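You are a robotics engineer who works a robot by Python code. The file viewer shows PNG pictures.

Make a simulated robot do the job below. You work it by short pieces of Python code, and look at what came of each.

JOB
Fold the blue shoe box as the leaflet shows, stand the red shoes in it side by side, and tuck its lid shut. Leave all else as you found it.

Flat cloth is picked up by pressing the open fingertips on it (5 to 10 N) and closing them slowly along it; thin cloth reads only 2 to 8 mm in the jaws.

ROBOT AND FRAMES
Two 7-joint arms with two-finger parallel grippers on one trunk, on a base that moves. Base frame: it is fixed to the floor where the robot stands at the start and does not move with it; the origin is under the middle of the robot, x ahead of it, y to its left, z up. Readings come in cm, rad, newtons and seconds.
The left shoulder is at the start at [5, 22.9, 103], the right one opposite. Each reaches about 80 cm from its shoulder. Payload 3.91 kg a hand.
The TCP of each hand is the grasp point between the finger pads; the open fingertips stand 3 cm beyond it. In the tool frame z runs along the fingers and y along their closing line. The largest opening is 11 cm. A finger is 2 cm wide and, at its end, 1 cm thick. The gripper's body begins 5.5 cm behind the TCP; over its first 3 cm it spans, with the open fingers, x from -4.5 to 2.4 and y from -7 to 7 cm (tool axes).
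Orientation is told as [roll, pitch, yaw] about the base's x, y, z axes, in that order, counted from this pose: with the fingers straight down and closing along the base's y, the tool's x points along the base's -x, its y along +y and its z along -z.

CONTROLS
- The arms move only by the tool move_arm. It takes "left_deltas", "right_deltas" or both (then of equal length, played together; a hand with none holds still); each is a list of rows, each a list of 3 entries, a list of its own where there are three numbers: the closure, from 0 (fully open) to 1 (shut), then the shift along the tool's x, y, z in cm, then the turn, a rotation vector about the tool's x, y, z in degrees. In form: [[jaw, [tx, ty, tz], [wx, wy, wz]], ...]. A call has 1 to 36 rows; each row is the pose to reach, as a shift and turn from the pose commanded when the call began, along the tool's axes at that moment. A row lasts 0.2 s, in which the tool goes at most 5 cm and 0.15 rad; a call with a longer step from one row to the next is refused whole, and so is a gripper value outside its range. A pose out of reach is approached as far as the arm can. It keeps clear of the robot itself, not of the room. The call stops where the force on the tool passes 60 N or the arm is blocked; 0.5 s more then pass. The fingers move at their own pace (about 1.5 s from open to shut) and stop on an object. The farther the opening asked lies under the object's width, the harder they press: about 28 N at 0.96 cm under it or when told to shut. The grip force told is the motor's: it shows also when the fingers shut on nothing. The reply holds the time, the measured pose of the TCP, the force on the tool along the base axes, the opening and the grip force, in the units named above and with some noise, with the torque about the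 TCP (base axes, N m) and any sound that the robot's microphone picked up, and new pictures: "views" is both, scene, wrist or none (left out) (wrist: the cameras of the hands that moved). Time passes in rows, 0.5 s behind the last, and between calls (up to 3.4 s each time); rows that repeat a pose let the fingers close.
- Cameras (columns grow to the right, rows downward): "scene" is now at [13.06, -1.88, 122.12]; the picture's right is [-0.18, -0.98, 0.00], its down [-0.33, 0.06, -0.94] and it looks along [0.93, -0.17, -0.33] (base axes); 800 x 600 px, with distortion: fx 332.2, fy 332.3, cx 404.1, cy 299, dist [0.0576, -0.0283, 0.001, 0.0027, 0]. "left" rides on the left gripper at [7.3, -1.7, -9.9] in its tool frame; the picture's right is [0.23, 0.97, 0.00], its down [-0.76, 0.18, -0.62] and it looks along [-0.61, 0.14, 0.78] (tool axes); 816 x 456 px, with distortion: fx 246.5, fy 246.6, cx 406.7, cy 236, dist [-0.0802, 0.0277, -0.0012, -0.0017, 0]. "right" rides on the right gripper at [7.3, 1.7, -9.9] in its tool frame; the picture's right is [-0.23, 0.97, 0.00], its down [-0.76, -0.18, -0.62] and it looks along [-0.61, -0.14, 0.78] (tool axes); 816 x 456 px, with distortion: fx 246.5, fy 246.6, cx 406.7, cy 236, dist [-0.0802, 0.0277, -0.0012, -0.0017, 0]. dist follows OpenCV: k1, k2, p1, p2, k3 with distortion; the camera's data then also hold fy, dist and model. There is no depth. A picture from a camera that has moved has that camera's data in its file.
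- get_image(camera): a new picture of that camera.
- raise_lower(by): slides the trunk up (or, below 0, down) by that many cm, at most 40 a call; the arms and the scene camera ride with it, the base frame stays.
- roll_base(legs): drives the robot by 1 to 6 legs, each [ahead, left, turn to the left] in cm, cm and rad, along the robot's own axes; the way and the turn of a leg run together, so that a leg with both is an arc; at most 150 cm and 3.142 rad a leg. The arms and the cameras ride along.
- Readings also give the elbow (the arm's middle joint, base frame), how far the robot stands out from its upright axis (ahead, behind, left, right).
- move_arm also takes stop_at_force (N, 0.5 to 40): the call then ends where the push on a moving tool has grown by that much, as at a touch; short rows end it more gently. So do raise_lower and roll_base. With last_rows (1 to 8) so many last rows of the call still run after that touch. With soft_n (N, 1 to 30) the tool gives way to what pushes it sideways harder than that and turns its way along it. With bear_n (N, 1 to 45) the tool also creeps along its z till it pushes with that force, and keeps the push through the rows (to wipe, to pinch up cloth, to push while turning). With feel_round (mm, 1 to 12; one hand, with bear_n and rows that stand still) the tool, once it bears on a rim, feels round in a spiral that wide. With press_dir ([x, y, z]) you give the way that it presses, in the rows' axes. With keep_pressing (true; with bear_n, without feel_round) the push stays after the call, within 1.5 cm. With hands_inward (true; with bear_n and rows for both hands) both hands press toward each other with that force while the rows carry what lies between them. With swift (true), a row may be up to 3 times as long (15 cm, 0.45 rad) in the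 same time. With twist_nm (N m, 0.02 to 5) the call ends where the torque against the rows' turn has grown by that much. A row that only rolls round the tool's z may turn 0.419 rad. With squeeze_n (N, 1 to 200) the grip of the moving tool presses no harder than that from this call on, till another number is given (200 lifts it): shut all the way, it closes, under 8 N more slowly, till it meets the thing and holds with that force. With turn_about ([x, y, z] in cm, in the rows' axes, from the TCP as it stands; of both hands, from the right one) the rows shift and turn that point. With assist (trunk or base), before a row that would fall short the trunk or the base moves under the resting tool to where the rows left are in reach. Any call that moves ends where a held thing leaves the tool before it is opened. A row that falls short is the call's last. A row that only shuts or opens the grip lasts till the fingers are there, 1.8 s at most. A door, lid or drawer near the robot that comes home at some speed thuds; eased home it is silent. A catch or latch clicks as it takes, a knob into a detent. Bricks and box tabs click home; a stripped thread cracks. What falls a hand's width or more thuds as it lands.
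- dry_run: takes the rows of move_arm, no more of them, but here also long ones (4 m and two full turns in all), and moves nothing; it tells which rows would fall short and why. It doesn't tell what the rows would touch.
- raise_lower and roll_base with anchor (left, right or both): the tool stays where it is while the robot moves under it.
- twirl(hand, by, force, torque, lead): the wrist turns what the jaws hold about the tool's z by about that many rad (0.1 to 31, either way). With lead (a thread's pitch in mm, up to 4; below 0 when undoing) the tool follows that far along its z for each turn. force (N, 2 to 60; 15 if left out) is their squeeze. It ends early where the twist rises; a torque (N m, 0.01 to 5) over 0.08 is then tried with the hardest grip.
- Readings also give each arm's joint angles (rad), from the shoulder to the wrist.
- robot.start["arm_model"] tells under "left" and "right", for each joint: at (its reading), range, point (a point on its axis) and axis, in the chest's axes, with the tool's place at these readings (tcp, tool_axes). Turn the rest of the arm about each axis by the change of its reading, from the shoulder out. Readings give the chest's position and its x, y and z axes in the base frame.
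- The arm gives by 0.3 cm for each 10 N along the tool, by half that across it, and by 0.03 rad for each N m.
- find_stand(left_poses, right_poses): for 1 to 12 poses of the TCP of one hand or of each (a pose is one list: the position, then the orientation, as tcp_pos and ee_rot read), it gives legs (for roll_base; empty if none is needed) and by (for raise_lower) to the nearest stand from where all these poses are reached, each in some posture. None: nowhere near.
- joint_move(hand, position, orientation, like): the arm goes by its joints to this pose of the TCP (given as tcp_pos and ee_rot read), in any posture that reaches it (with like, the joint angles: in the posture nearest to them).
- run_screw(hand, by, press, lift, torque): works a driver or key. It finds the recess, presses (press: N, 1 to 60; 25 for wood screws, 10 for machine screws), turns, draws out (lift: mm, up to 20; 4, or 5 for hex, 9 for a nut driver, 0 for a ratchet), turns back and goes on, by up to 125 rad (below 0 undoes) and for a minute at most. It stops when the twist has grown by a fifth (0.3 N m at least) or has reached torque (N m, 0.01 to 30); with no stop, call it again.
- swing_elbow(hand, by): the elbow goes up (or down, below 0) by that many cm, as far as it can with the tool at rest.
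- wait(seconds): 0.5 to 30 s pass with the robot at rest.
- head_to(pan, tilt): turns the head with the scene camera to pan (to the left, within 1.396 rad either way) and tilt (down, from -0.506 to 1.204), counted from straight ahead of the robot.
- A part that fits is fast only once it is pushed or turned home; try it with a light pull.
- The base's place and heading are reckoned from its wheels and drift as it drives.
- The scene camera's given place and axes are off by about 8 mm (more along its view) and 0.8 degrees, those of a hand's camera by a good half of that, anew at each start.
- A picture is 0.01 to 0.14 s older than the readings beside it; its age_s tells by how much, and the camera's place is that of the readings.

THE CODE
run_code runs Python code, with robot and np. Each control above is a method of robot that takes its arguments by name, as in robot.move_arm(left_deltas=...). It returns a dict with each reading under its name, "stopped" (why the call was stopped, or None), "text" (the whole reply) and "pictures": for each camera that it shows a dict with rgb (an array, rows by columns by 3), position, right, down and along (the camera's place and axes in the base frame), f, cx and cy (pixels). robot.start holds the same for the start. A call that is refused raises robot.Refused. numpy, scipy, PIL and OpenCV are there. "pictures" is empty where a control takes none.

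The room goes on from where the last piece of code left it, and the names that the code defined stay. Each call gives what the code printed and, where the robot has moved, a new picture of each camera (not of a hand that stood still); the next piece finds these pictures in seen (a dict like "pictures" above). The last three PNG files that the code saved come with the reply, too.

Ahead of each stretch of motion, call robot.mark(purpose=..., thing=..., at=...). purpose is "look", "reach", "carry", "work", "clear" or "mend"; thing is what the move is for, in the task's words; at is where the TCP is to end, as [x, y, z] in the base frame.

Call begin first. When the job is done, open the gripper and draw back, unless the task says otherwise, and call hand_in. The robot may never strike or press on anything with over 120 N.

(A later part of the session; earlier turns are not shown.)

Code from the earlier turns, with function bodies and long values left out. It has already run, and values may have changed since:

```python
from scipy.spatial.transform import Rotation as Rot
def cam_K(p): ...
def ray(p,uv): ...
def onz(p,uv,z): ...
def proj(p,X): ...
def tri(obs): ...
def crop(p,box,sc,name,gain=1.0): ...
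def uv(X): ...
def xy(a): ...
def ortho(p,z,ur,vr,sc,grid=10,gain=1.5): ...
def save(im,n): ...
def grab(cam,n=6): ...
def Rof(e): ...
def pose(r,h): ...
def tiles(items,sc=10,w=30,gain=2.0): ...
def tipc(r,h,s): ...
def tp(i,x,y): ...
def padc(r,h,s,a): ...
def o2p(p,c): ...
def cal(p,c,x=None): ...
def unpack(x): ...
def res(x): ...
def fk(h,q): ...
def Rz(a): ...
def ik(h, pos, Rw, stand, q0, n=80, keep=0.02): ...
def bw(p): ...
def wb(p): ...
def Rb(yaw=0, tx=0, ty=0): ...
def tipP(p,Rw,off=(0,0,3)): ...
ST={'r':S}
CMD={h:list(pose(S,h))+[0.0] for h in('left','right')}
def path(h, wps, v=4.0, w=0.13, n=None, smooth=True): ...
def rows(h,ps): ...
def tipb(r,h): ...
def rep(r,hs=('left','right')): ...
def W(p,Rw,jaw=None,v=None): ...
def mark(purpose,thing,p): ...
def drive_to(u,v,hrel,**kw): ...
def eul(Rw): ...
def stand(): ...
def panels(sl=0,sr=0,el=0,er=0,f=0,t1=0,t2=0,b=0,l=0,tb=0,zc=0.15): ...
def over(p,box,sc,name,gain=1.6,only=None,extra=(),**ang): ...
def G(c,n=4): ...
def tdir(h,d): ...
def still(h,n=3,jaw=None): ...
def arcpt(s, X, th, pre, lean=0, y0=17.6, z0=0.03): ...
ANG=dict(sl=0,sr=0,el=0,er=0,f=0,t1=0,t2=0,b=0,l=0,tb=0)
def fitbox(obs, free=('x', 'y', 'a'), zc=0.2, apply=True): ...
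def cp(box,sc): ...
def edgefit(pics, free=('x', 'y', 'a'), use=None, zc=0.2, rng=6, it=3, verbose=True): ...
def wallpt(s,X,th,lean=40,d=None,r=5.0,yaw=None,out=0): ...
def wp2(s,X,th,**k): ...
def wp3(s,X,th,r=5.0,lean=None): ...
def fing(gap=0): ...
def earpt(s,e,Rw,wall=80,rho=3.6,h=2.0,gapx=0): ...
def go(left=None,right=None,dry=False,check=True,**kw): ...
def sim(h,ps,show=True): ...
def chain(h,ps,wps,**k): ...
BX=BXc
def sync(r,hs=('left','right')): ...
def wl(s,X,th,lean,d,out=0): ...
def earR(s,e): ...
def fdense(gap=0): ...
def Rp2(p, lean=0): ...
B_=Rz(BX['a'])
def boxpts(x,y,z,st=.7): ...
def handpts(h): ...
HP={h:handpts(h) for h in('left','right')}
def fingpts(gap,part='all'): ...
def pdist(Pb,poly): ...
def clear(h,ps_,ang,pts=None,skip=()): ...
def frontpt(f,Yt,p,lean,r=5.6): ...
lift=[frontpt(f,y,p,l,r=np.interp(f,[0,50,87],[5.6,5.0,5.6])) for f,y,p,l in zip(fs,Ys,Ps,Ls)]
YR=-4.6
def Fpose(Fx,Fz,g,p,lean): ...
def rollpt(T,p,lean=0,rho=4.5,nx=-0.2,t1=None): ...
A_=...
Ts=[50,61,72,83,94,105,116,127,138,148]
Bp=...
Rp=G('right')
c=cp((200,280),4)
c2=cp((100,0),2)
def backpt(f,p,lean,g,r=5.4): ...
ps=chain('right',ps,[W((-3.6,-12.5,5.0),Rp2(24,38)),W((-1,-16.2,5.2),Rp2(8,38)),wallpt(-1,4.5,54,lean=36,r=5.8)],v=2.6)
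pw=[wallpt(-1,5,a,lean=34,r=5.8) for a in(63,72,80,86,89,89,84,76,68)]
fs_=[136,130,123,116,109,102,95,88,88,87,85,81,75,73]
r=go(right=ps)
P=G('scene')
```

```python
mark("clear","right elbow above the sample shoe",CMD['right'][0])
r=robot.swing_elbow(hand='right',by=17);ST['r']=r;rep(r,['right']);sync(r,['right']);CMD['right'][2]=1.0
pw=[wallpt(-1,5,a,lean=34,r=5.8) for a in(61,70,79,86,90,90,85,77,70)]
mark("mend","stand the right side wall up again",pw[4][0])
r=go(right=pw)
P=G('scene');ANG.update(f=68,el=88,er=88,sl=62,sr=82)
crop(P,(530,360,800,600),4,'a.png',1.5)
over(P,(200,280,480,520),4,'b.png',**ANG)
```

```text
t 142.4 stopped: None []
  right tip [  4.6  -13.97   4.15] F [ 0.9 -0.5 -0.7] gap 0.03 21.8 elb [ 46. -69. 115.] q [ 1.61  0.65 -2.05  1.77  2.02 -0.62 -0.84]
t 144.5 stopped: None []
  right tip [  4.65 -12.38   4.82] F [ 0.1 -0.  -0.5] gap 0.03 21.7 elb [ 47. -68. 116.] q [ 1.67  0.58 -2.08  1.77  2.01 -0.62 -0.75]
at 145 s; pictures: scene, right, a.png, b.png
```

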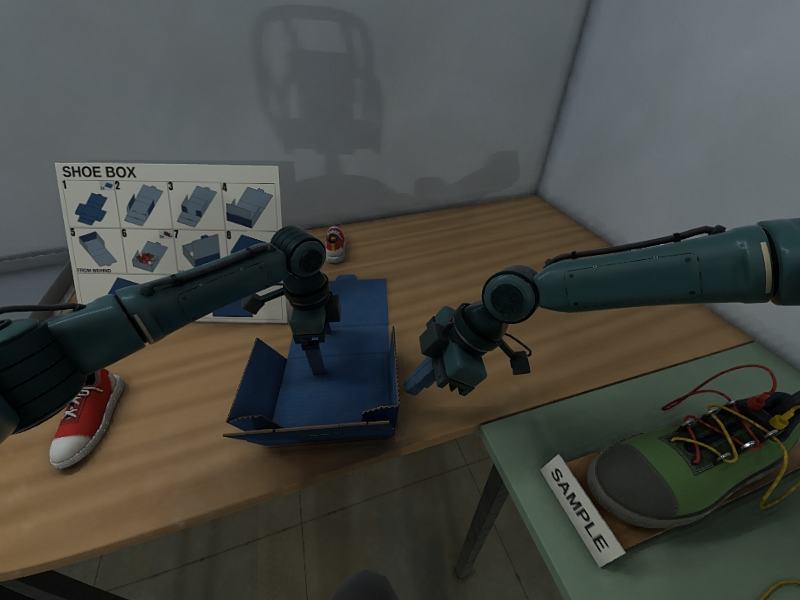

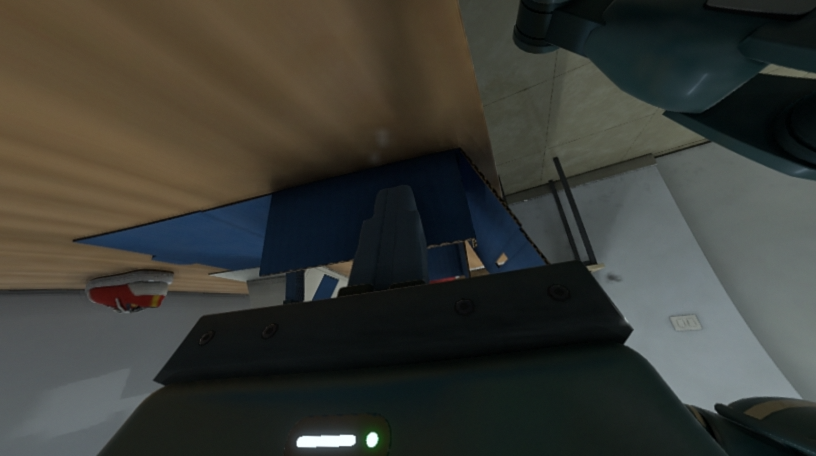

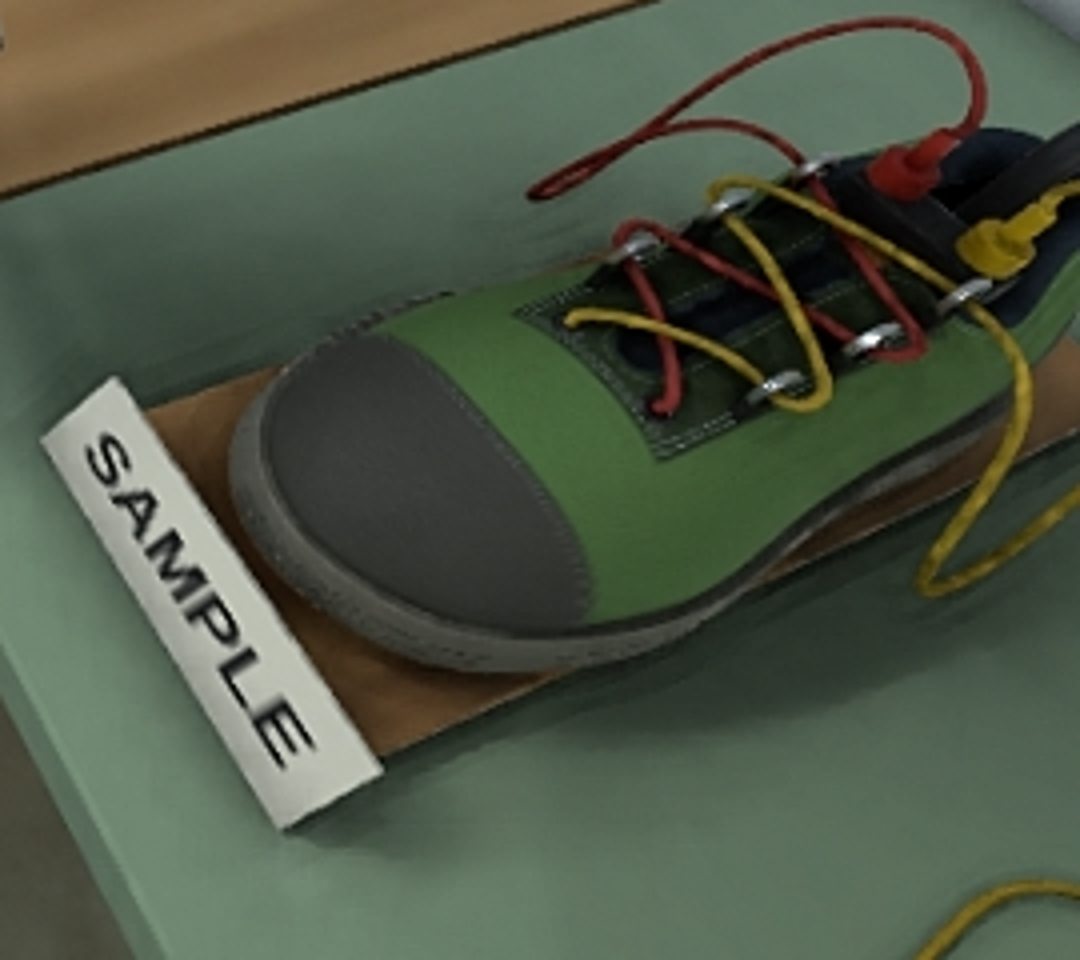

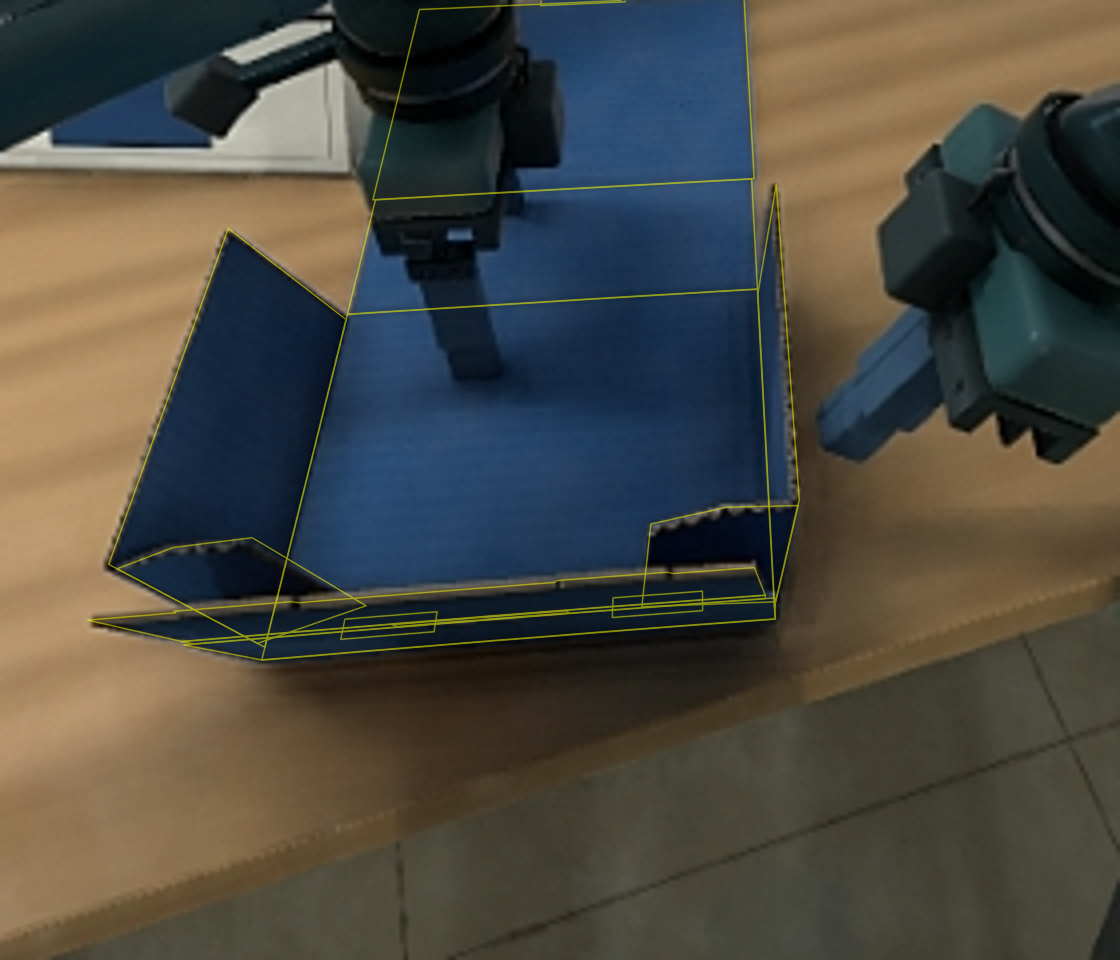

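```python
ANG.update(sr=82.5)
sync(ST['r'],['left']);CMD['left'][2]=0.2
Rc=Rb(-180)
pl=path('left',[W((17,3.2,3),Rb(-93),0.22),W((16,5.5,8.2),Rb(-120),0.3),W((14.6,10.6,8.4),Rb(-170),0.38),W((14.3,11.1,5),Rc,0.38),W((14.3,11.1,1.0),Rc,0.38,2.2)],w=0.145)
def innerpt(f,t1,t2,rho):
    d=lambda a:np.array([-np.cos(np.radians(a)),np.sin(np.radians(a))])
    a=f+t1+t2;return np.array([0,.15])+7.25*d(f)+d(f+t1)+rho*d(a),-np.array([np.sin(np.radians(a)),np.cos(np.radians(a))])
def Fon(f,t1,t2,rho,p,g,Y=0,off=0):
    q,m=innerpt(f,t1,t2,rho);pr=np.radians(p);cx=np.array([np.cos(pr),np.sin(pr)]);fd=np.array([np.sin(pr),-np.cos(pr)])
    sec=np.array([a*cx+b*fd for a,b in((0,0),(.75,0),(1,-.25),(1,-1.2),(0,-1.2))]);k=sec[np.argmin(sec@m)]
    F=q+m*(.15+off)-k;Rw=Rp2(p,0)
    return (tipP((F[0],Y,F[1]),Rw,(0,-g/2,3)),Rw,float(np.clip(1-g/11,0,1)))
r0=Fon(68,0,0,5.8,4,0,Y=-3,off=1.0)
pr=path('right',[W((1,-14,10),Rp2(2,26)),W((-7,-12.5,14),Rp2(4,12)),r0],n=len(pl))
print(len(pl),[clear('left',q,{})[1] for q in pl],[clear('left',q,{},fingpts(11*(1-q[2])),skip=('base','back','lid'))[1] for q in pl])
print([clear('right',q,{})[1] for q in pr],[clear('right',q,{},fingpts(0))[1] for q in pr])
print('left hand nearest leaflet',max((uv(q[0]+HP['left']@q[1].T)[:,0]).max() for q in pl))
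go(pl,pr,dry=True);_=sim('left',pl[::4]+pl[-1:]);_=sim('right',pr[::4]+pr[-1:])
```

```text
14 [8.3, 8.9, 9.7, 10.1, 10.0, 10.1, 10.1, 10.1, 10.2, 10.2, 10.0, 6.9, 4.7, 2.8] [5.6, 5.5, 5.2, 4.5, 3.5, 2.5, 1.8, 1.6, 1.7, 1.7, 1.8, 1.5, 1.5, 1.5]
[6.8, 7.0, 7.2, 7.4, 7.4, 7.7, 8.3, 8.6, 8.4, 8.1, 7.6, 6.9, 6.2, 5.3] [1.8, 2.6, 3.5, 4.3, 4.1, 3.2, 2.7, 2.4, 2.1, 1.4, 0.9, 1.0, 0.8, -0.1]
left hand nearest leaflet 94.09522134378565
dry 14 every row is in reach
[17.   3.2  3.3] [ 1.23  0.44 -1.32  1.28  1.25 -1.58 -0.78] 0.0 [ 69.   1. 106.]
[15.8  6.   8.2] [ 1.31  0.55 -1.32  1.42  1.34 -1.65 -1.3 ] 0.0 [ 69.   5. 108.]
[15.   9.5  8.4] [ 1.32  0.66 -1.34  1.49  1.37 -1.63 -1.87] 0.0 [ 68.   8. 109.]
[14.3 11.1  2.9] [ 1.24  0.7  -1.39  1.49  1.33 -1.51 -2.31] 0.0 [ 68.   9. 107.]
[14.3 11.1  1. ] [ 1.22  0.69 -1.41  1.47  1.31 -1.48 -2.32] 0.0 [ 67.   9. 106.]
[  4.  -13.1   6.6] [ 1.75  0.59 -2.11  1.83  1.98 -0.63 -0.69] 0.0 [ 47. -68. 118.]
[ -1.4 -13.7  11.6] [ 2.04  0.55 -2.2   2.1   1.85 -0.69 -0.32] 0.0 [ 45. -67. 126.]
[ -7.3 -12.3  14. ] [ 2.23  0.36 -2.17  2.26  1.82 -0.77  0.02] 0.0 [ 46. -61. 132.]
[-7.6 -5.5 12.5] [ 2.19  0.   -2.07  2.04  1.92 -0.89  0.14] 0.0 [ 51. -51. 132.]
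[-7.2 -3.  11.5] [ 2.15 -0.1  -2.06  1.93  1.95 -0.93  0.14] 0.0 [ 52. -48. 131.]
at 145 s; pictures: scene
```

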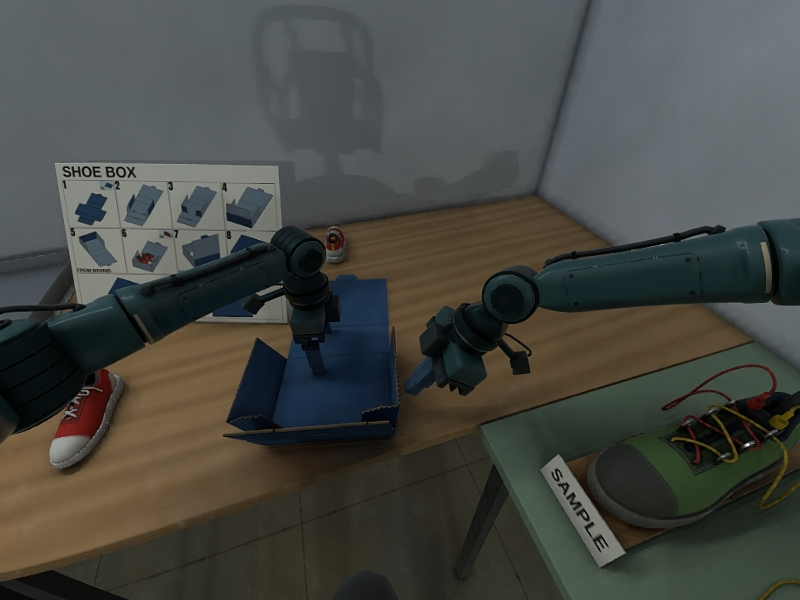

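```python
r0=W((-8.3,-3,12.6),Rp2(4,0),1.0)
pr=path('right',[W((1,-14,10),Rp2(2,26)),W((-7.3,-12.8,14),Rp2(4,12)),r0],n=len(pl))
print([clear('right',q,{},fingpts(0))[1] for q in pr])
mark("reach","left side wall, to hold it upright",pl[-1][0])
r=go(pl,pr)
cl=[W((14.3,9.2+g/2,0.75),Rc,1-g/11) for g in(5.4,4.2,3.0,1.9,1.0,0.44)]
cl+=[W((14.3,9.42,0.75),Rc,1.0)]*3
mark("work","clamp the left side wall upright",cl[-1][0])
r=go(left=cl,squeeze_n=20)
Lp=G('left');ANG.update(sl=90)
over(Lp,(100,0,716,330),2,'a.png',gain=2,**ANG);over(G('scene'),(200,280,480,520),4,'b.png',**ANG)
```

```text
[1.8, 2.6, 3.6, 4.3, 4.1, 3.3, 2.9, 2.7, 2.6, 2.0, 1.7, 1.9, 1.8, 1.3]
t 148.5 stopped: None []
  left tip [14.07 11.41  0.45] F [-0.8 -1.7  1.9] gap 6.84 0.1 elb [ 68.   9. 106.] q [ 1.2   0.69 -1.42  1.47  1.3  -1.46 -2.31]
  right tip [-8.61 -2.85 12.5 ] F [-0.5  0.5  0.5] gap 0.03 21.7 elb [ 52. -48. 131.] q [ 2.17 -0.1  -2.03  1.96  1.97 -0.95  0.17]
t 151.4 stopped: None ['left_mean force: [1.86, -1.02, 7.4]', 'right_mean force: [0.12, 0.26, -0.39]']
  left tip [14.39  9.51  0.44] F [ 1.8 -1.5  7.2] gap 0.24 17.0 elb [ 68.   8. 106.] q [ 1.2   0.65 -1.41  1.46  1.29 -1.47 -2.29]
at 151 s; pictures: scene, right, left, a.png, b.png
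```

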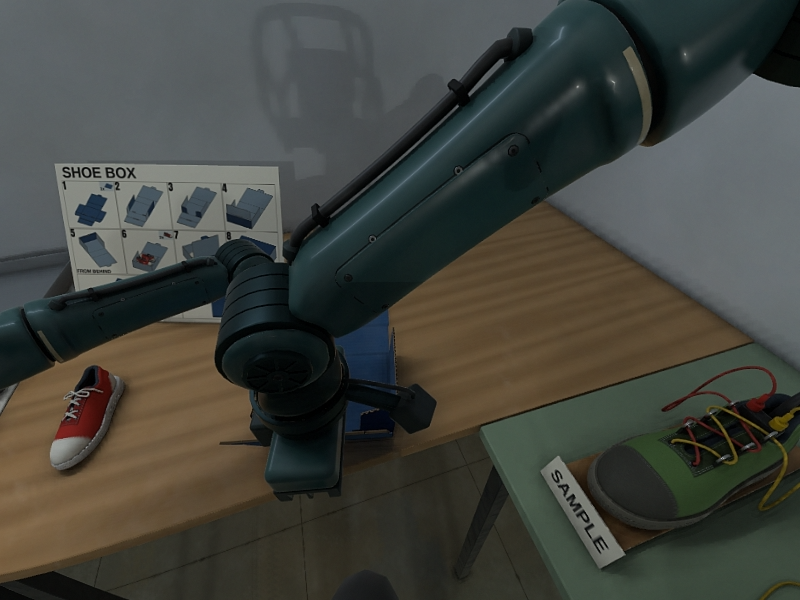

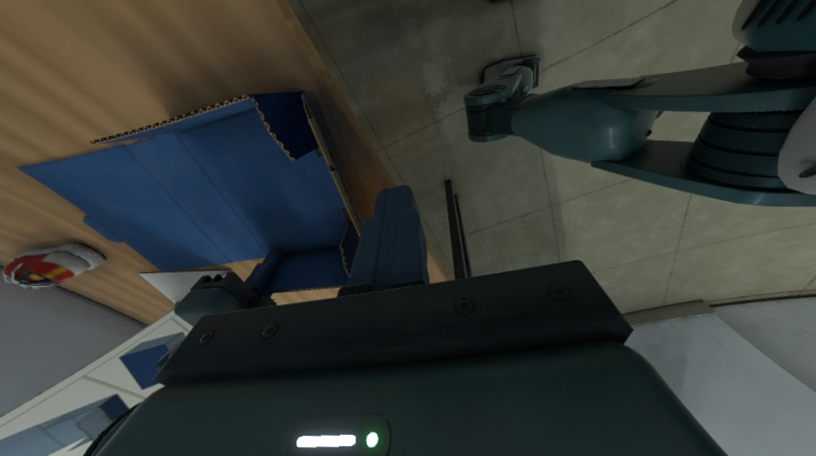

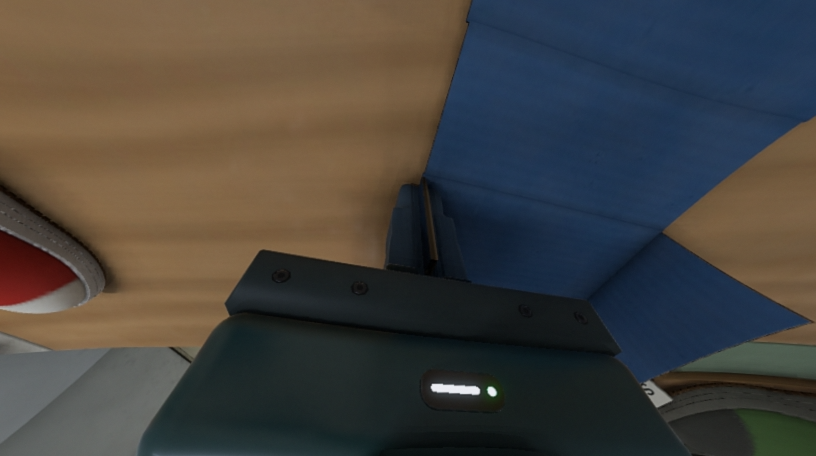

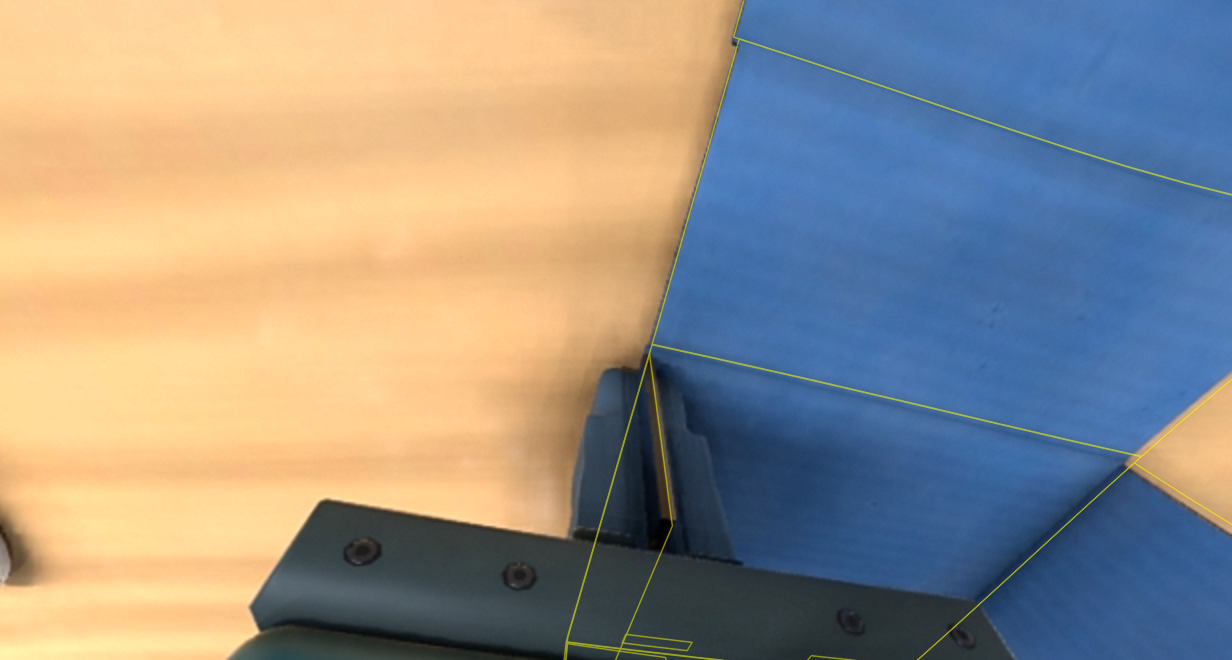

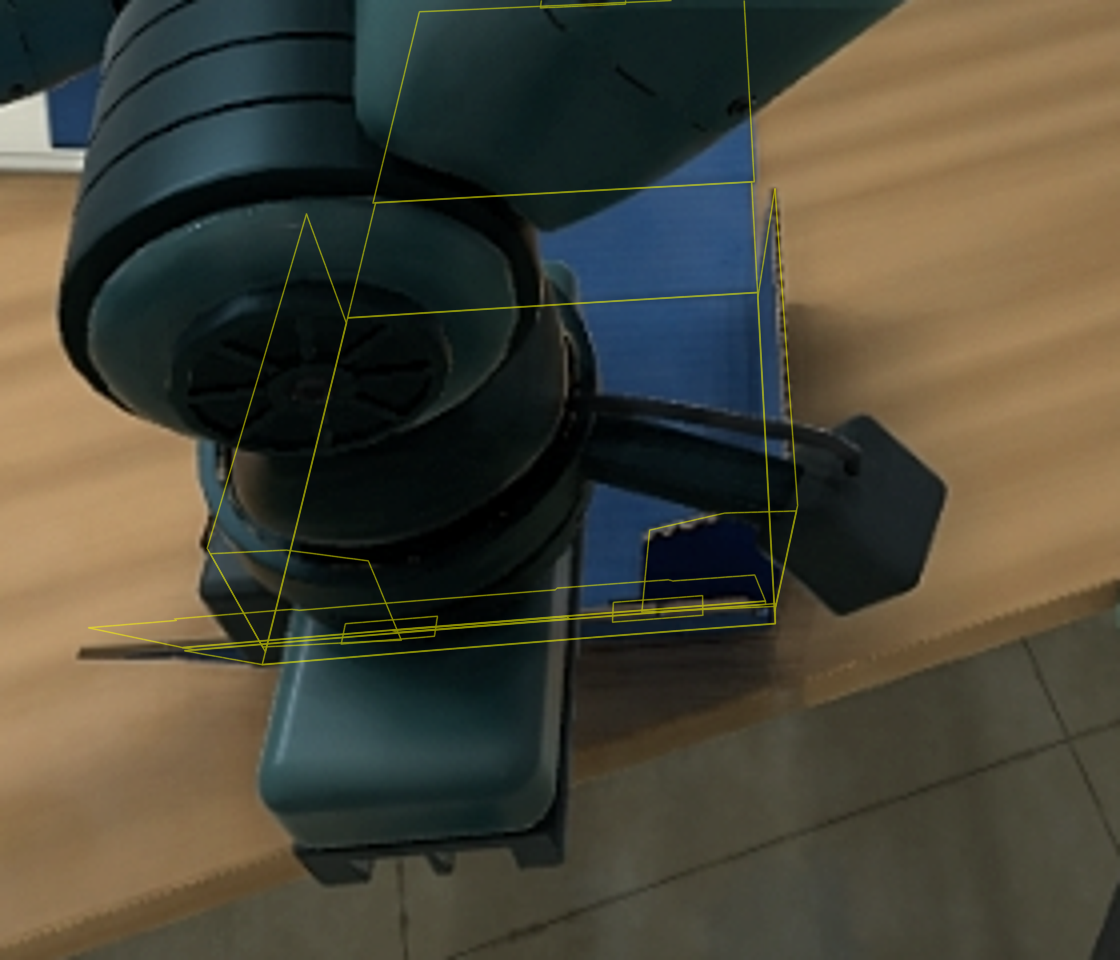

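```python
t,Rm=pose(ST['r'],'left');err=Rot.from_matrix(Rm@Rc.T).as_rotvec();print(np.degrees(err@B_))
t0,R0c=CMD['left'][:2]
# keep the commanded frame, turn about the fingertips so that the wall leans in by 0.7 degrees
dR=Rot.from_rotvec(B_@np.array([np.radians(0.7)-(err@B_)[0],0,0])).as_matrix()
tip0=t0+3*R0c[:,2];Rn=dR@R0c
pl=path('left',[(tip0+B_@[0,-3.0,0]-3*Rn[:,2],Rn,1.0)],v=0.8)
mark("carry","blue shoe box: away from the leaflet",pl[-1][0])
r=go(left=pl)
r=go(left=still('left',3),bear_n=14,press_dir=tdir('left',(0,0,-1)),keep_pressing=True)
t,Rm=pose(r,'left');print(np.degrees(Rot.from_matrix(Rm@Rc.T).as_rotvec()@B_))
BX['o']=bw([0,-3,0]);ANG.update(f=65)
P=G('scene');Lp=G('left');Rp=G('right')
edgefit([P,Lp,Rp],use={'lid':[(1,2),(3,0)],'back':[(1,2),(3,0)],'lidend':[(2,3)],'base':[(3,0),(1,2)]})
over(Lp,(200,0,816,400),2,'a.png',gain=1.6,**ANG);over(Rp,(0,40,500,330),2.4,'b.png',**ANG);over(P,(200,250,480,520),4,'c.png',**ANG)
```

```text
[-0.173 -0.286 -0.265]
t 152.7 stopped: None []
  left tip [14.24  6.82  0.48] F [0.6 3.  9.8] gap 0.24 16.9 elb [ 68.   6. 106.] q [ 1.21  0.57 -1.42  1.44  1.26 -1.49 -2.23]
t 153.4 stopped: None ['left_mean force: [-1.19, 3.67, 12.23]', 'right_mean force: [0.16, -0.08, 0.29]']
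  left tip [14.24  6.8   0.47] F [-1.   3.1 14.2] gap 0.24 17.2 elb [ 68.   5. 106.] q [ 1.21  0.57 -1.42  1.43  1.26 -1.49 -2.23]
[ 0.975 -0.227  0.253]
n 58 rms 0.51 uv [ 66.23 -26.32  79.87] rel -13.59 {'sl': 90.0, 'sr': 82.5, 'el': 88.0, 'er': 88.0, 'f': 65.0}
at 153 s; pictures: scene, left, a.png, b.png, c.png
```

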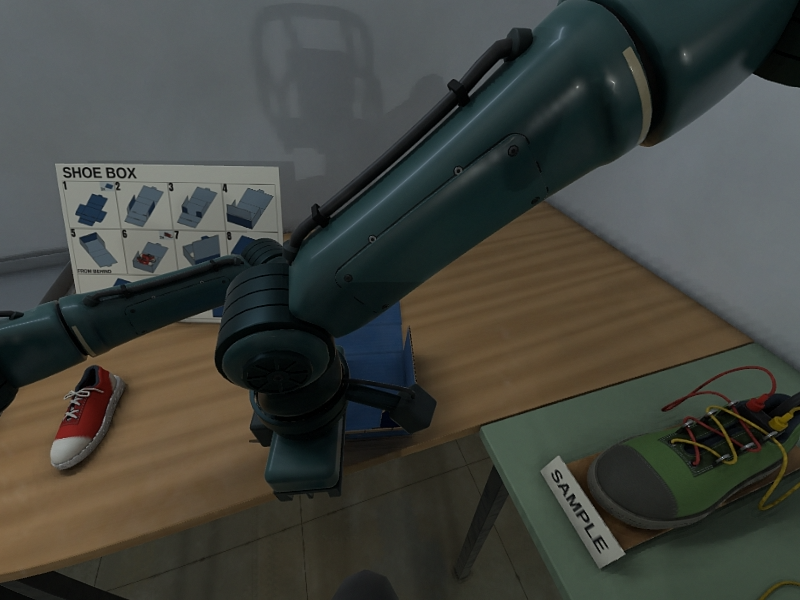

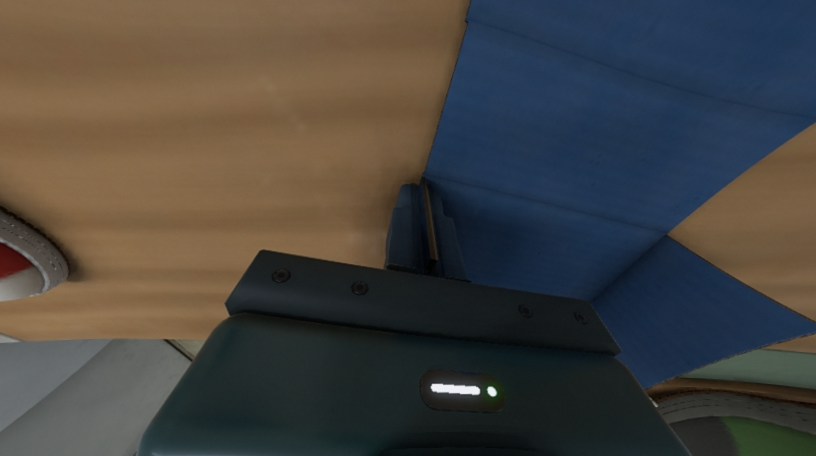

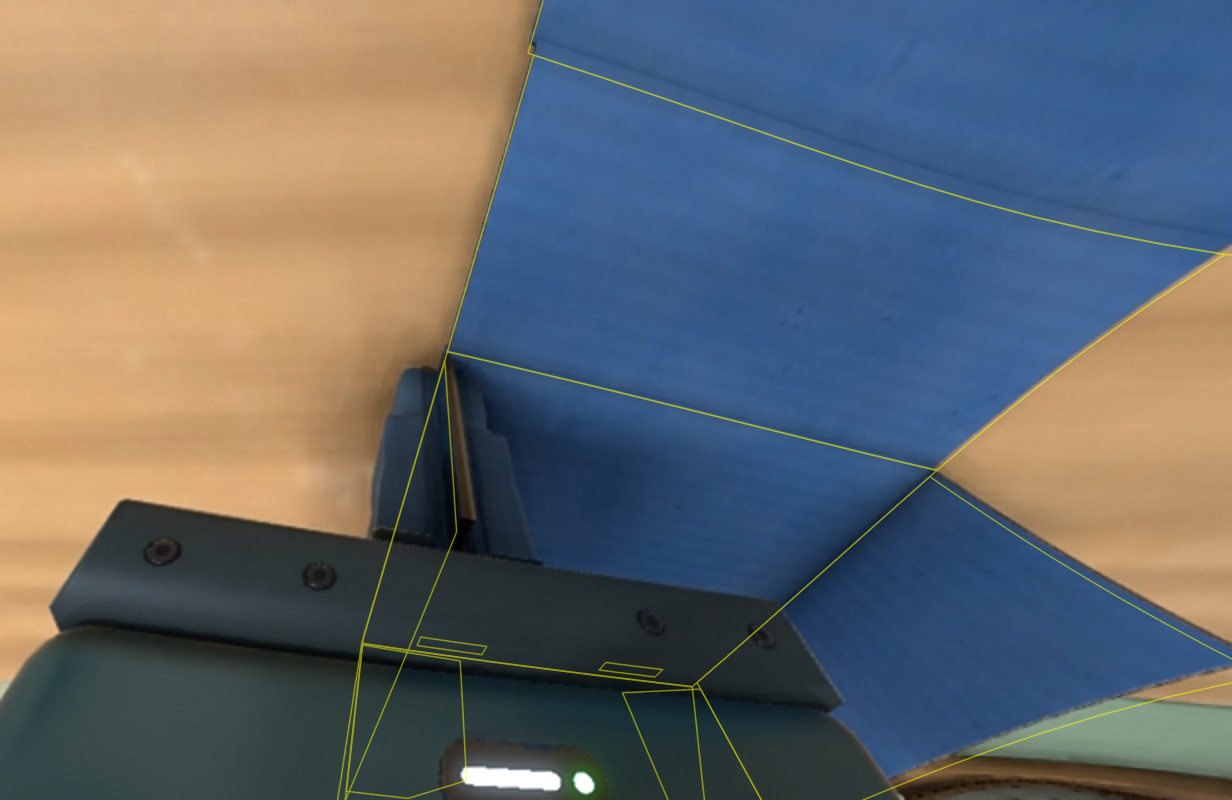

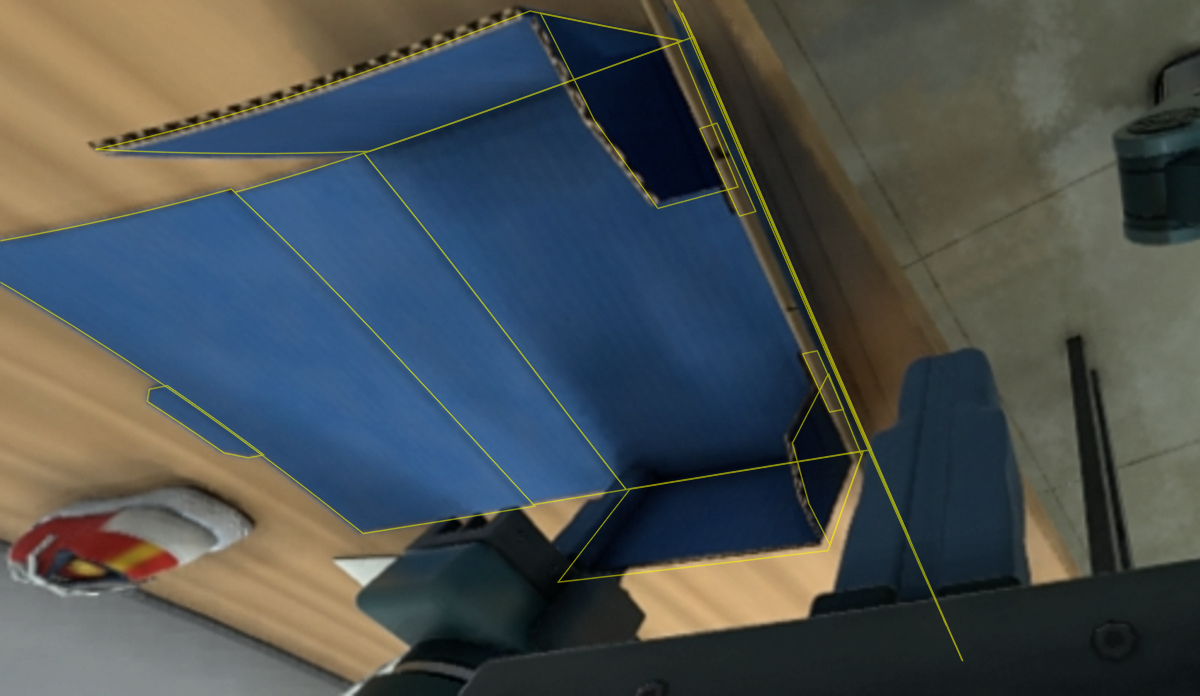

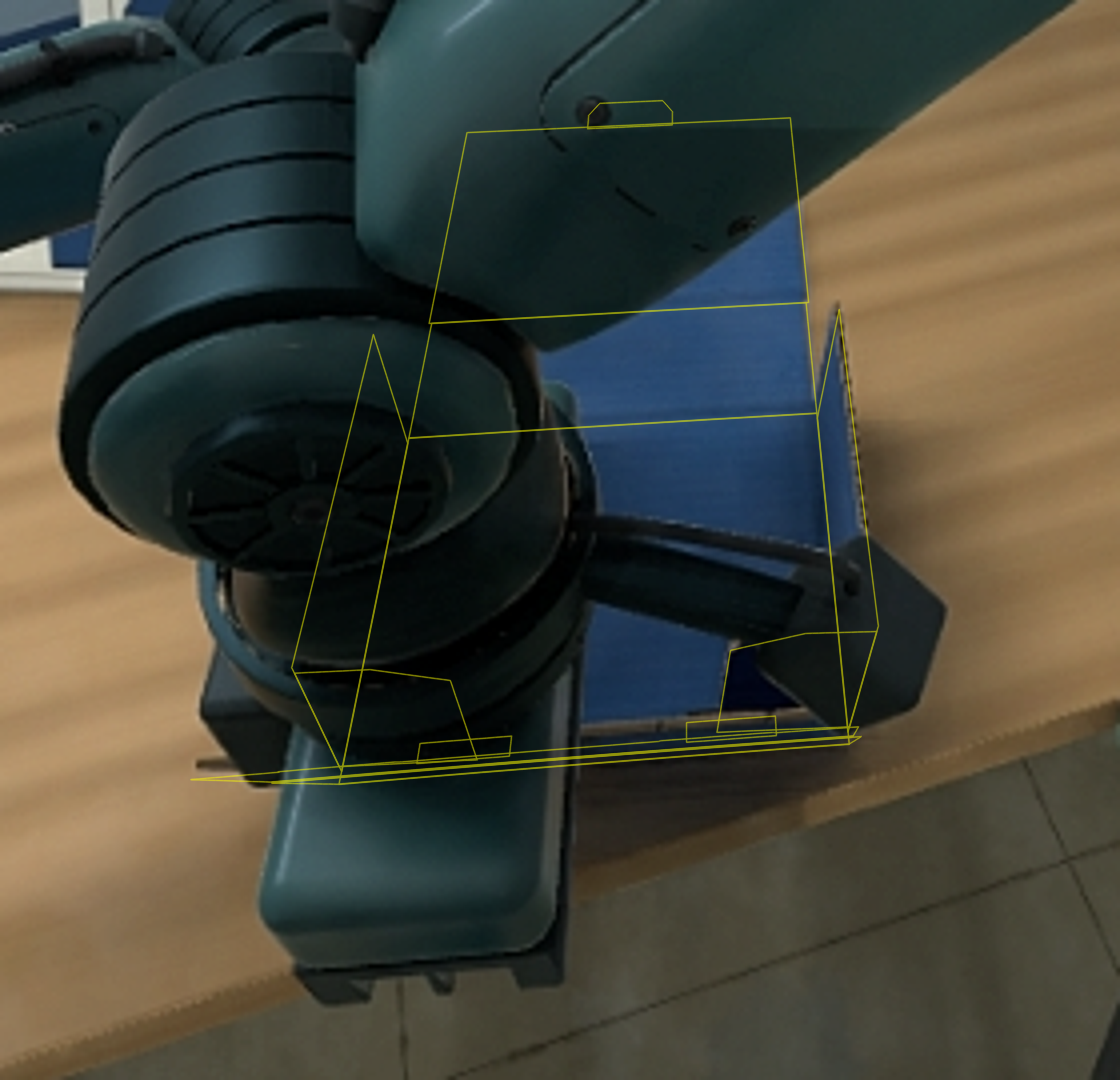

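```python
sync(ST['r'],['right']);CMD['right'][2]=1.0
def seqpt(f,T,p,g,rho=5.9,Y=0,k=.54): return Fon(f,k*T,(1-k)*T,rho,p,g,Y=Y)
ps=[W((-7.3,0,12.7),Rp2(4,0),1.0)]+[seqpt(f,T,p,g) for f,T,p,g in((69,0,5,0),(76,0,6,0),(83,2,7,.3),(89,7,8,.8),(91.5,17,9,1.5),(91.5,29,10,2.4),(91.5,41,11,3.3),(91.5,53,12,4.3))]
print(np.array([wb(p+3*Rm[:,2]) for p,Rm,j in ps]).round(1).tolist())
mark("work","roll the inner wall over the ears",ps[-1][0])
r=go(right=ps+[ps[-1]]*2);rep(r,['left'])
ANG.update(f=91.5,t1=28.6,t2=24.4,el=91,er=91,sl=91)
P=G('scene');Rp=G('right')
over(Rp,(100,0,716,330),2,'b.png',**ANG);over(P,(200,250,480,520),4,'c.png',**ANG)
```

```text
[[-7.3, -0.0, 12.7], [-6.1, 0.0, 12.0], [-4.4, -0.0, 12.5], [-2.8, 0.0, 13.8], [-1.0, 0.0, 13.8], [0.4, 0.0, 13.5], [1.2, 0.0, 12.9], [2.1, 0.0, 12.3], [2.6, -0.0, 11.2]]
t 155.7 stopped: None ['left_mean force: [-0.83, 2.62, 13.92]', 'right_mean force: [0.5, 0.02, 3.31]']
  right tip [ 2.89 -0.09 11.34] F [ 0.2 -0.4  3.3] gap 4.39 0.7 elb [ 54. -49. 129.] q [ 2.09 -0.1  -2.15  1.72  1.84 -0.94  0.01]
t 155.7 stopped: None ['left_mean force: [-0.83, 2.62, 13.92]', 'right_mean force: [0.5, 0.02, 3.31]']
  left tip [14.51  9.54  0.47] F [-0.   1.9 14.1] gap 0.24 16.9 elb [ 68.   5. 106.] q [ 1.21  0.57 -1.42  1.43  1.26 -1.49 -2.22]
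at 156 s; pictures: scene, right, b.png, c.png
```

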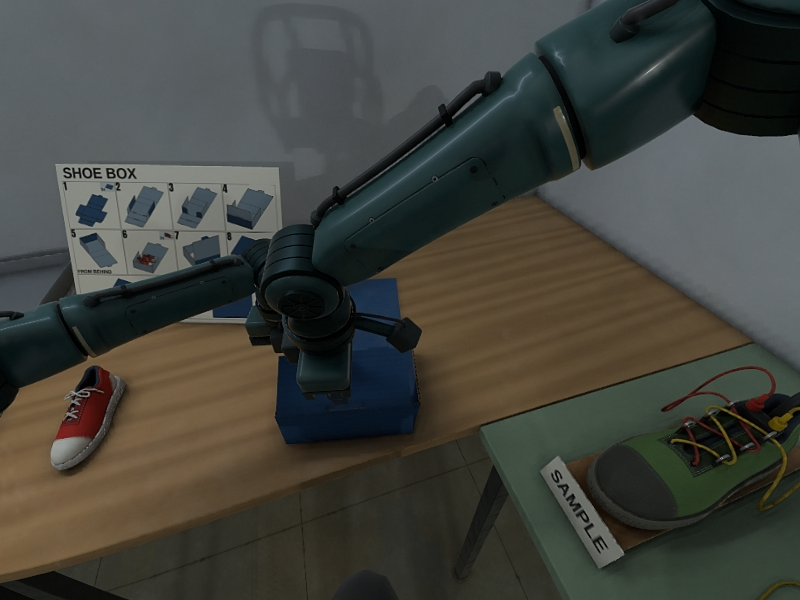

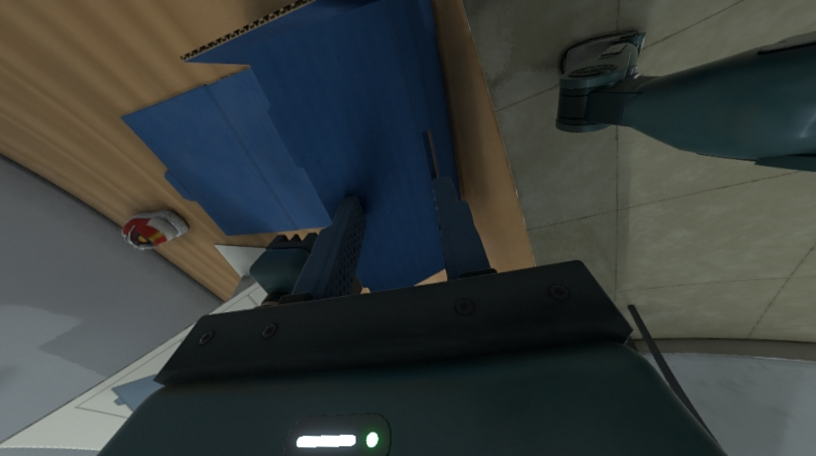

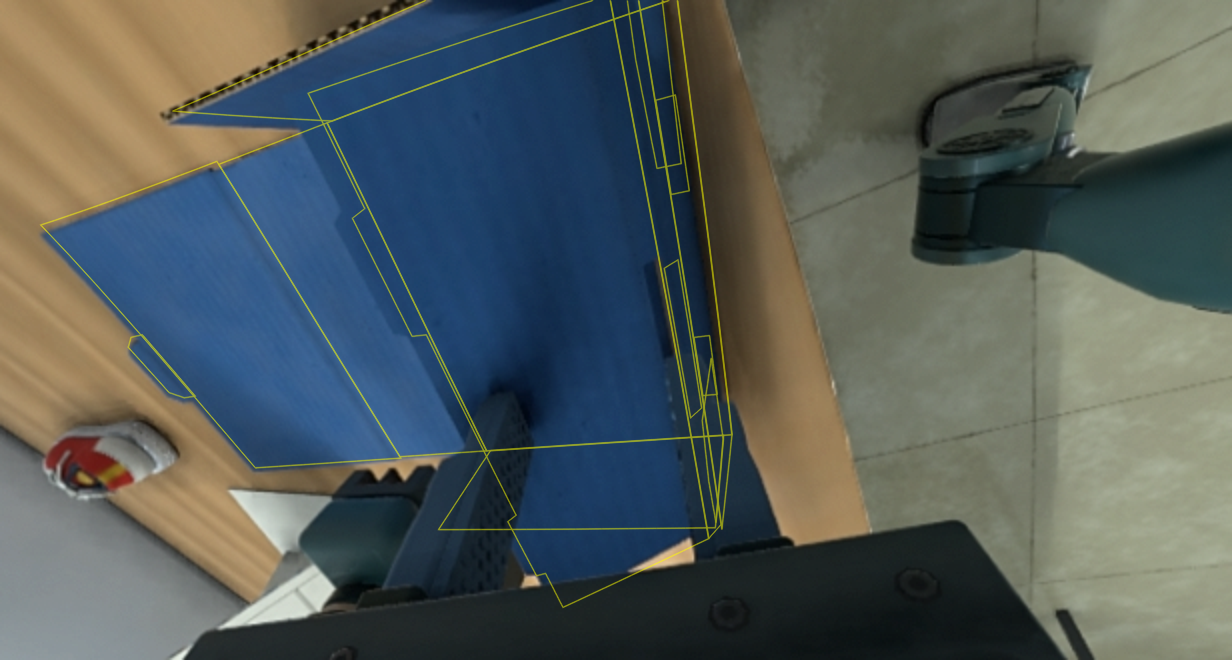

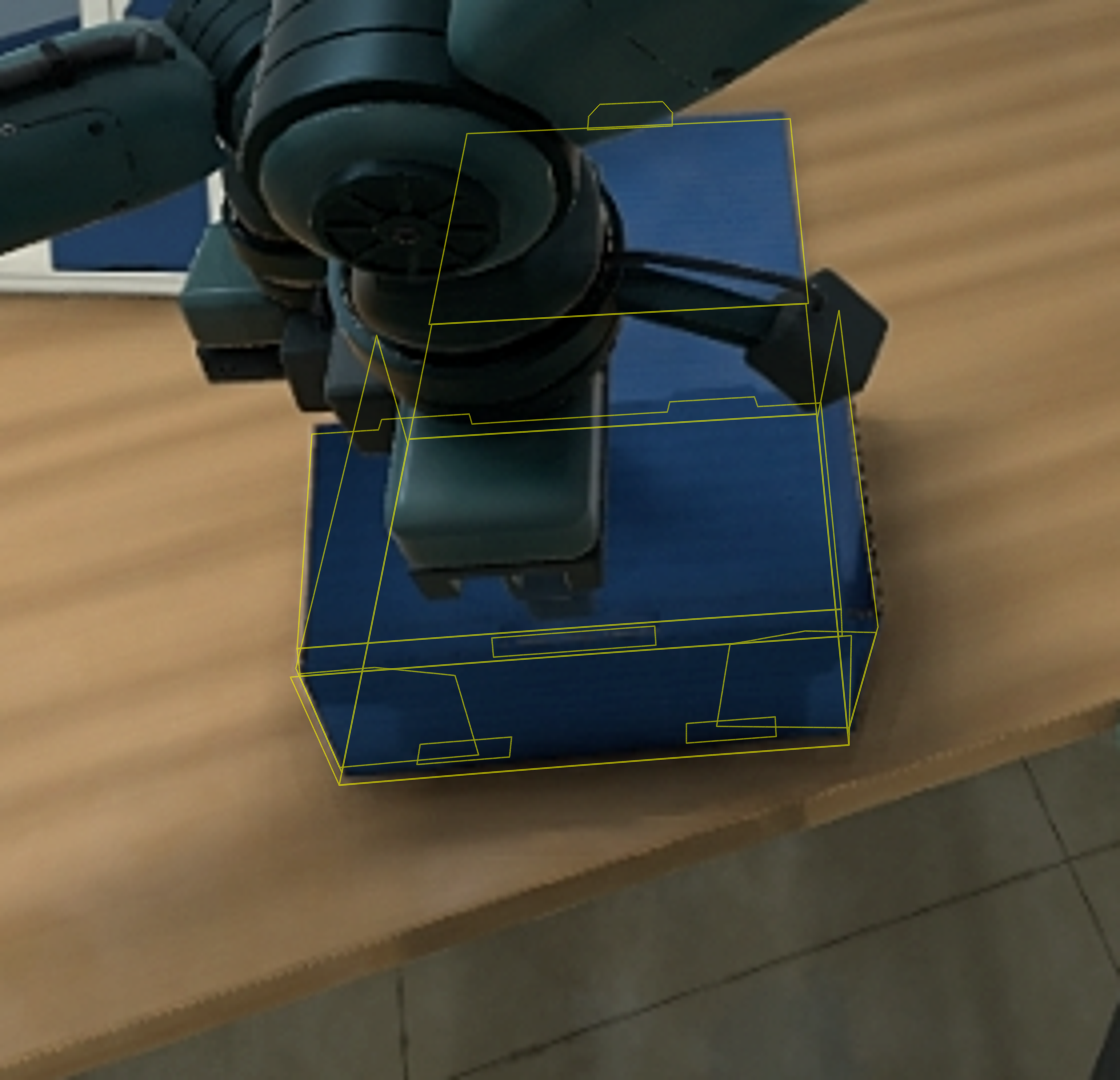

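```python
c=cp((200,250),4)
edgefit([P,Rp],use={'lid':[(1,2),(3,0)],'back':[(3,0)],'lidend':[(2,3)],'front':[(0,1)]})
def straddle(T,p,nx=-0.35,rho=5.9,f=91,t1=None):
    t1=min(.54*T,92) if t1 is None else t1
    q,m=innerpt(f,t1,T-t1,rho);F=q+.15*m;g=(F[0]-nx)/np.cos(np.radians(p));Rw=Rp2(p,0)
    return (tipP((F[0],0,F[1]),Rw,(0,-g/2,3)),Rw,float(np.clip(1-g/11,0,1)))
ps=[seqpt(91.5,63,14,5.4),seqpt(91.5,73,17,6.5),straddle(83,19,-0.6),straddle(92,19,-0.45),straddle(101,17,-0.3),straddle(110,14,-0.2),straddle(119,11,-0.15)]
print([(wb(p+3*Rm[:,2]).round(1).tolist(),round(11*(1-j),1)) for p,Rm,j in ps])
mark("work","roll the inner wall over the ears",ps[-1][0])
r=go(right=ps+[ps[-1]]*2,stop_at_force=9);rep(r,['left'])
ANG.update(f=91,t1=64,t2=55)
P=G('scene');Rp=G('right')
over(Rp,(100,0,716,330),2,'b.png',gain=2,**ANG);over(P,(200,250,480,520),4,'c.png',gain=2,**ANG)
```

```text
n 106 rms 0.27 uv [ 66.58 -26.54  79.87] rel -12.84 {'sl': 91.0, 'sr': 82.5, 'el': 91.0, 'er': 91.0, 'f': 91.5, 't1': 28.6, 't2': 24.4}
[([2.7, -0.0, 10.1], 5.4), ([3.4, 0.0, 8.9], 6.5), ([3.0, -0.0, 7.6], 7.7), ([3.2, -0.0, 6.6], 7.7), ([3.2, -0.0, 5.8], 7.4), ([3.2, -0.0, 5.1], 7.0), ([3.0, 0.0, 4.4], 6.5)]
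t 159.2 stopped: None ['left_mean force: [-0.62, 2.21, 13.53]', 'right_mean force: [-0.18, -0.4, 3.39]']
  right tip [3.22 0.01 4.7 ] F [-1.1 -0.2  3.8] gap 6.5 0.7 elb [ 56. -49. 123.] q [ 1.88 -0.11 -2.17  1.64  1.66 -0.94  0.05]
t 159.2 stopped: None ['left_mean force: [-0.62, 2.21, 13.53]', 'right_mean force: [-0.18, -0.4, 3.39]']
  left tip [14.22  9.34  0.5 ] F [-0.5  2.  13.8] gap 0.24 16.7 elb [ 68.   5. 106.] q [ 1.21  0.57 -1.42  1.43  1.26 -1.49 -2.22]
at 159 s; pictures: scene, right, b.png, c.png
```

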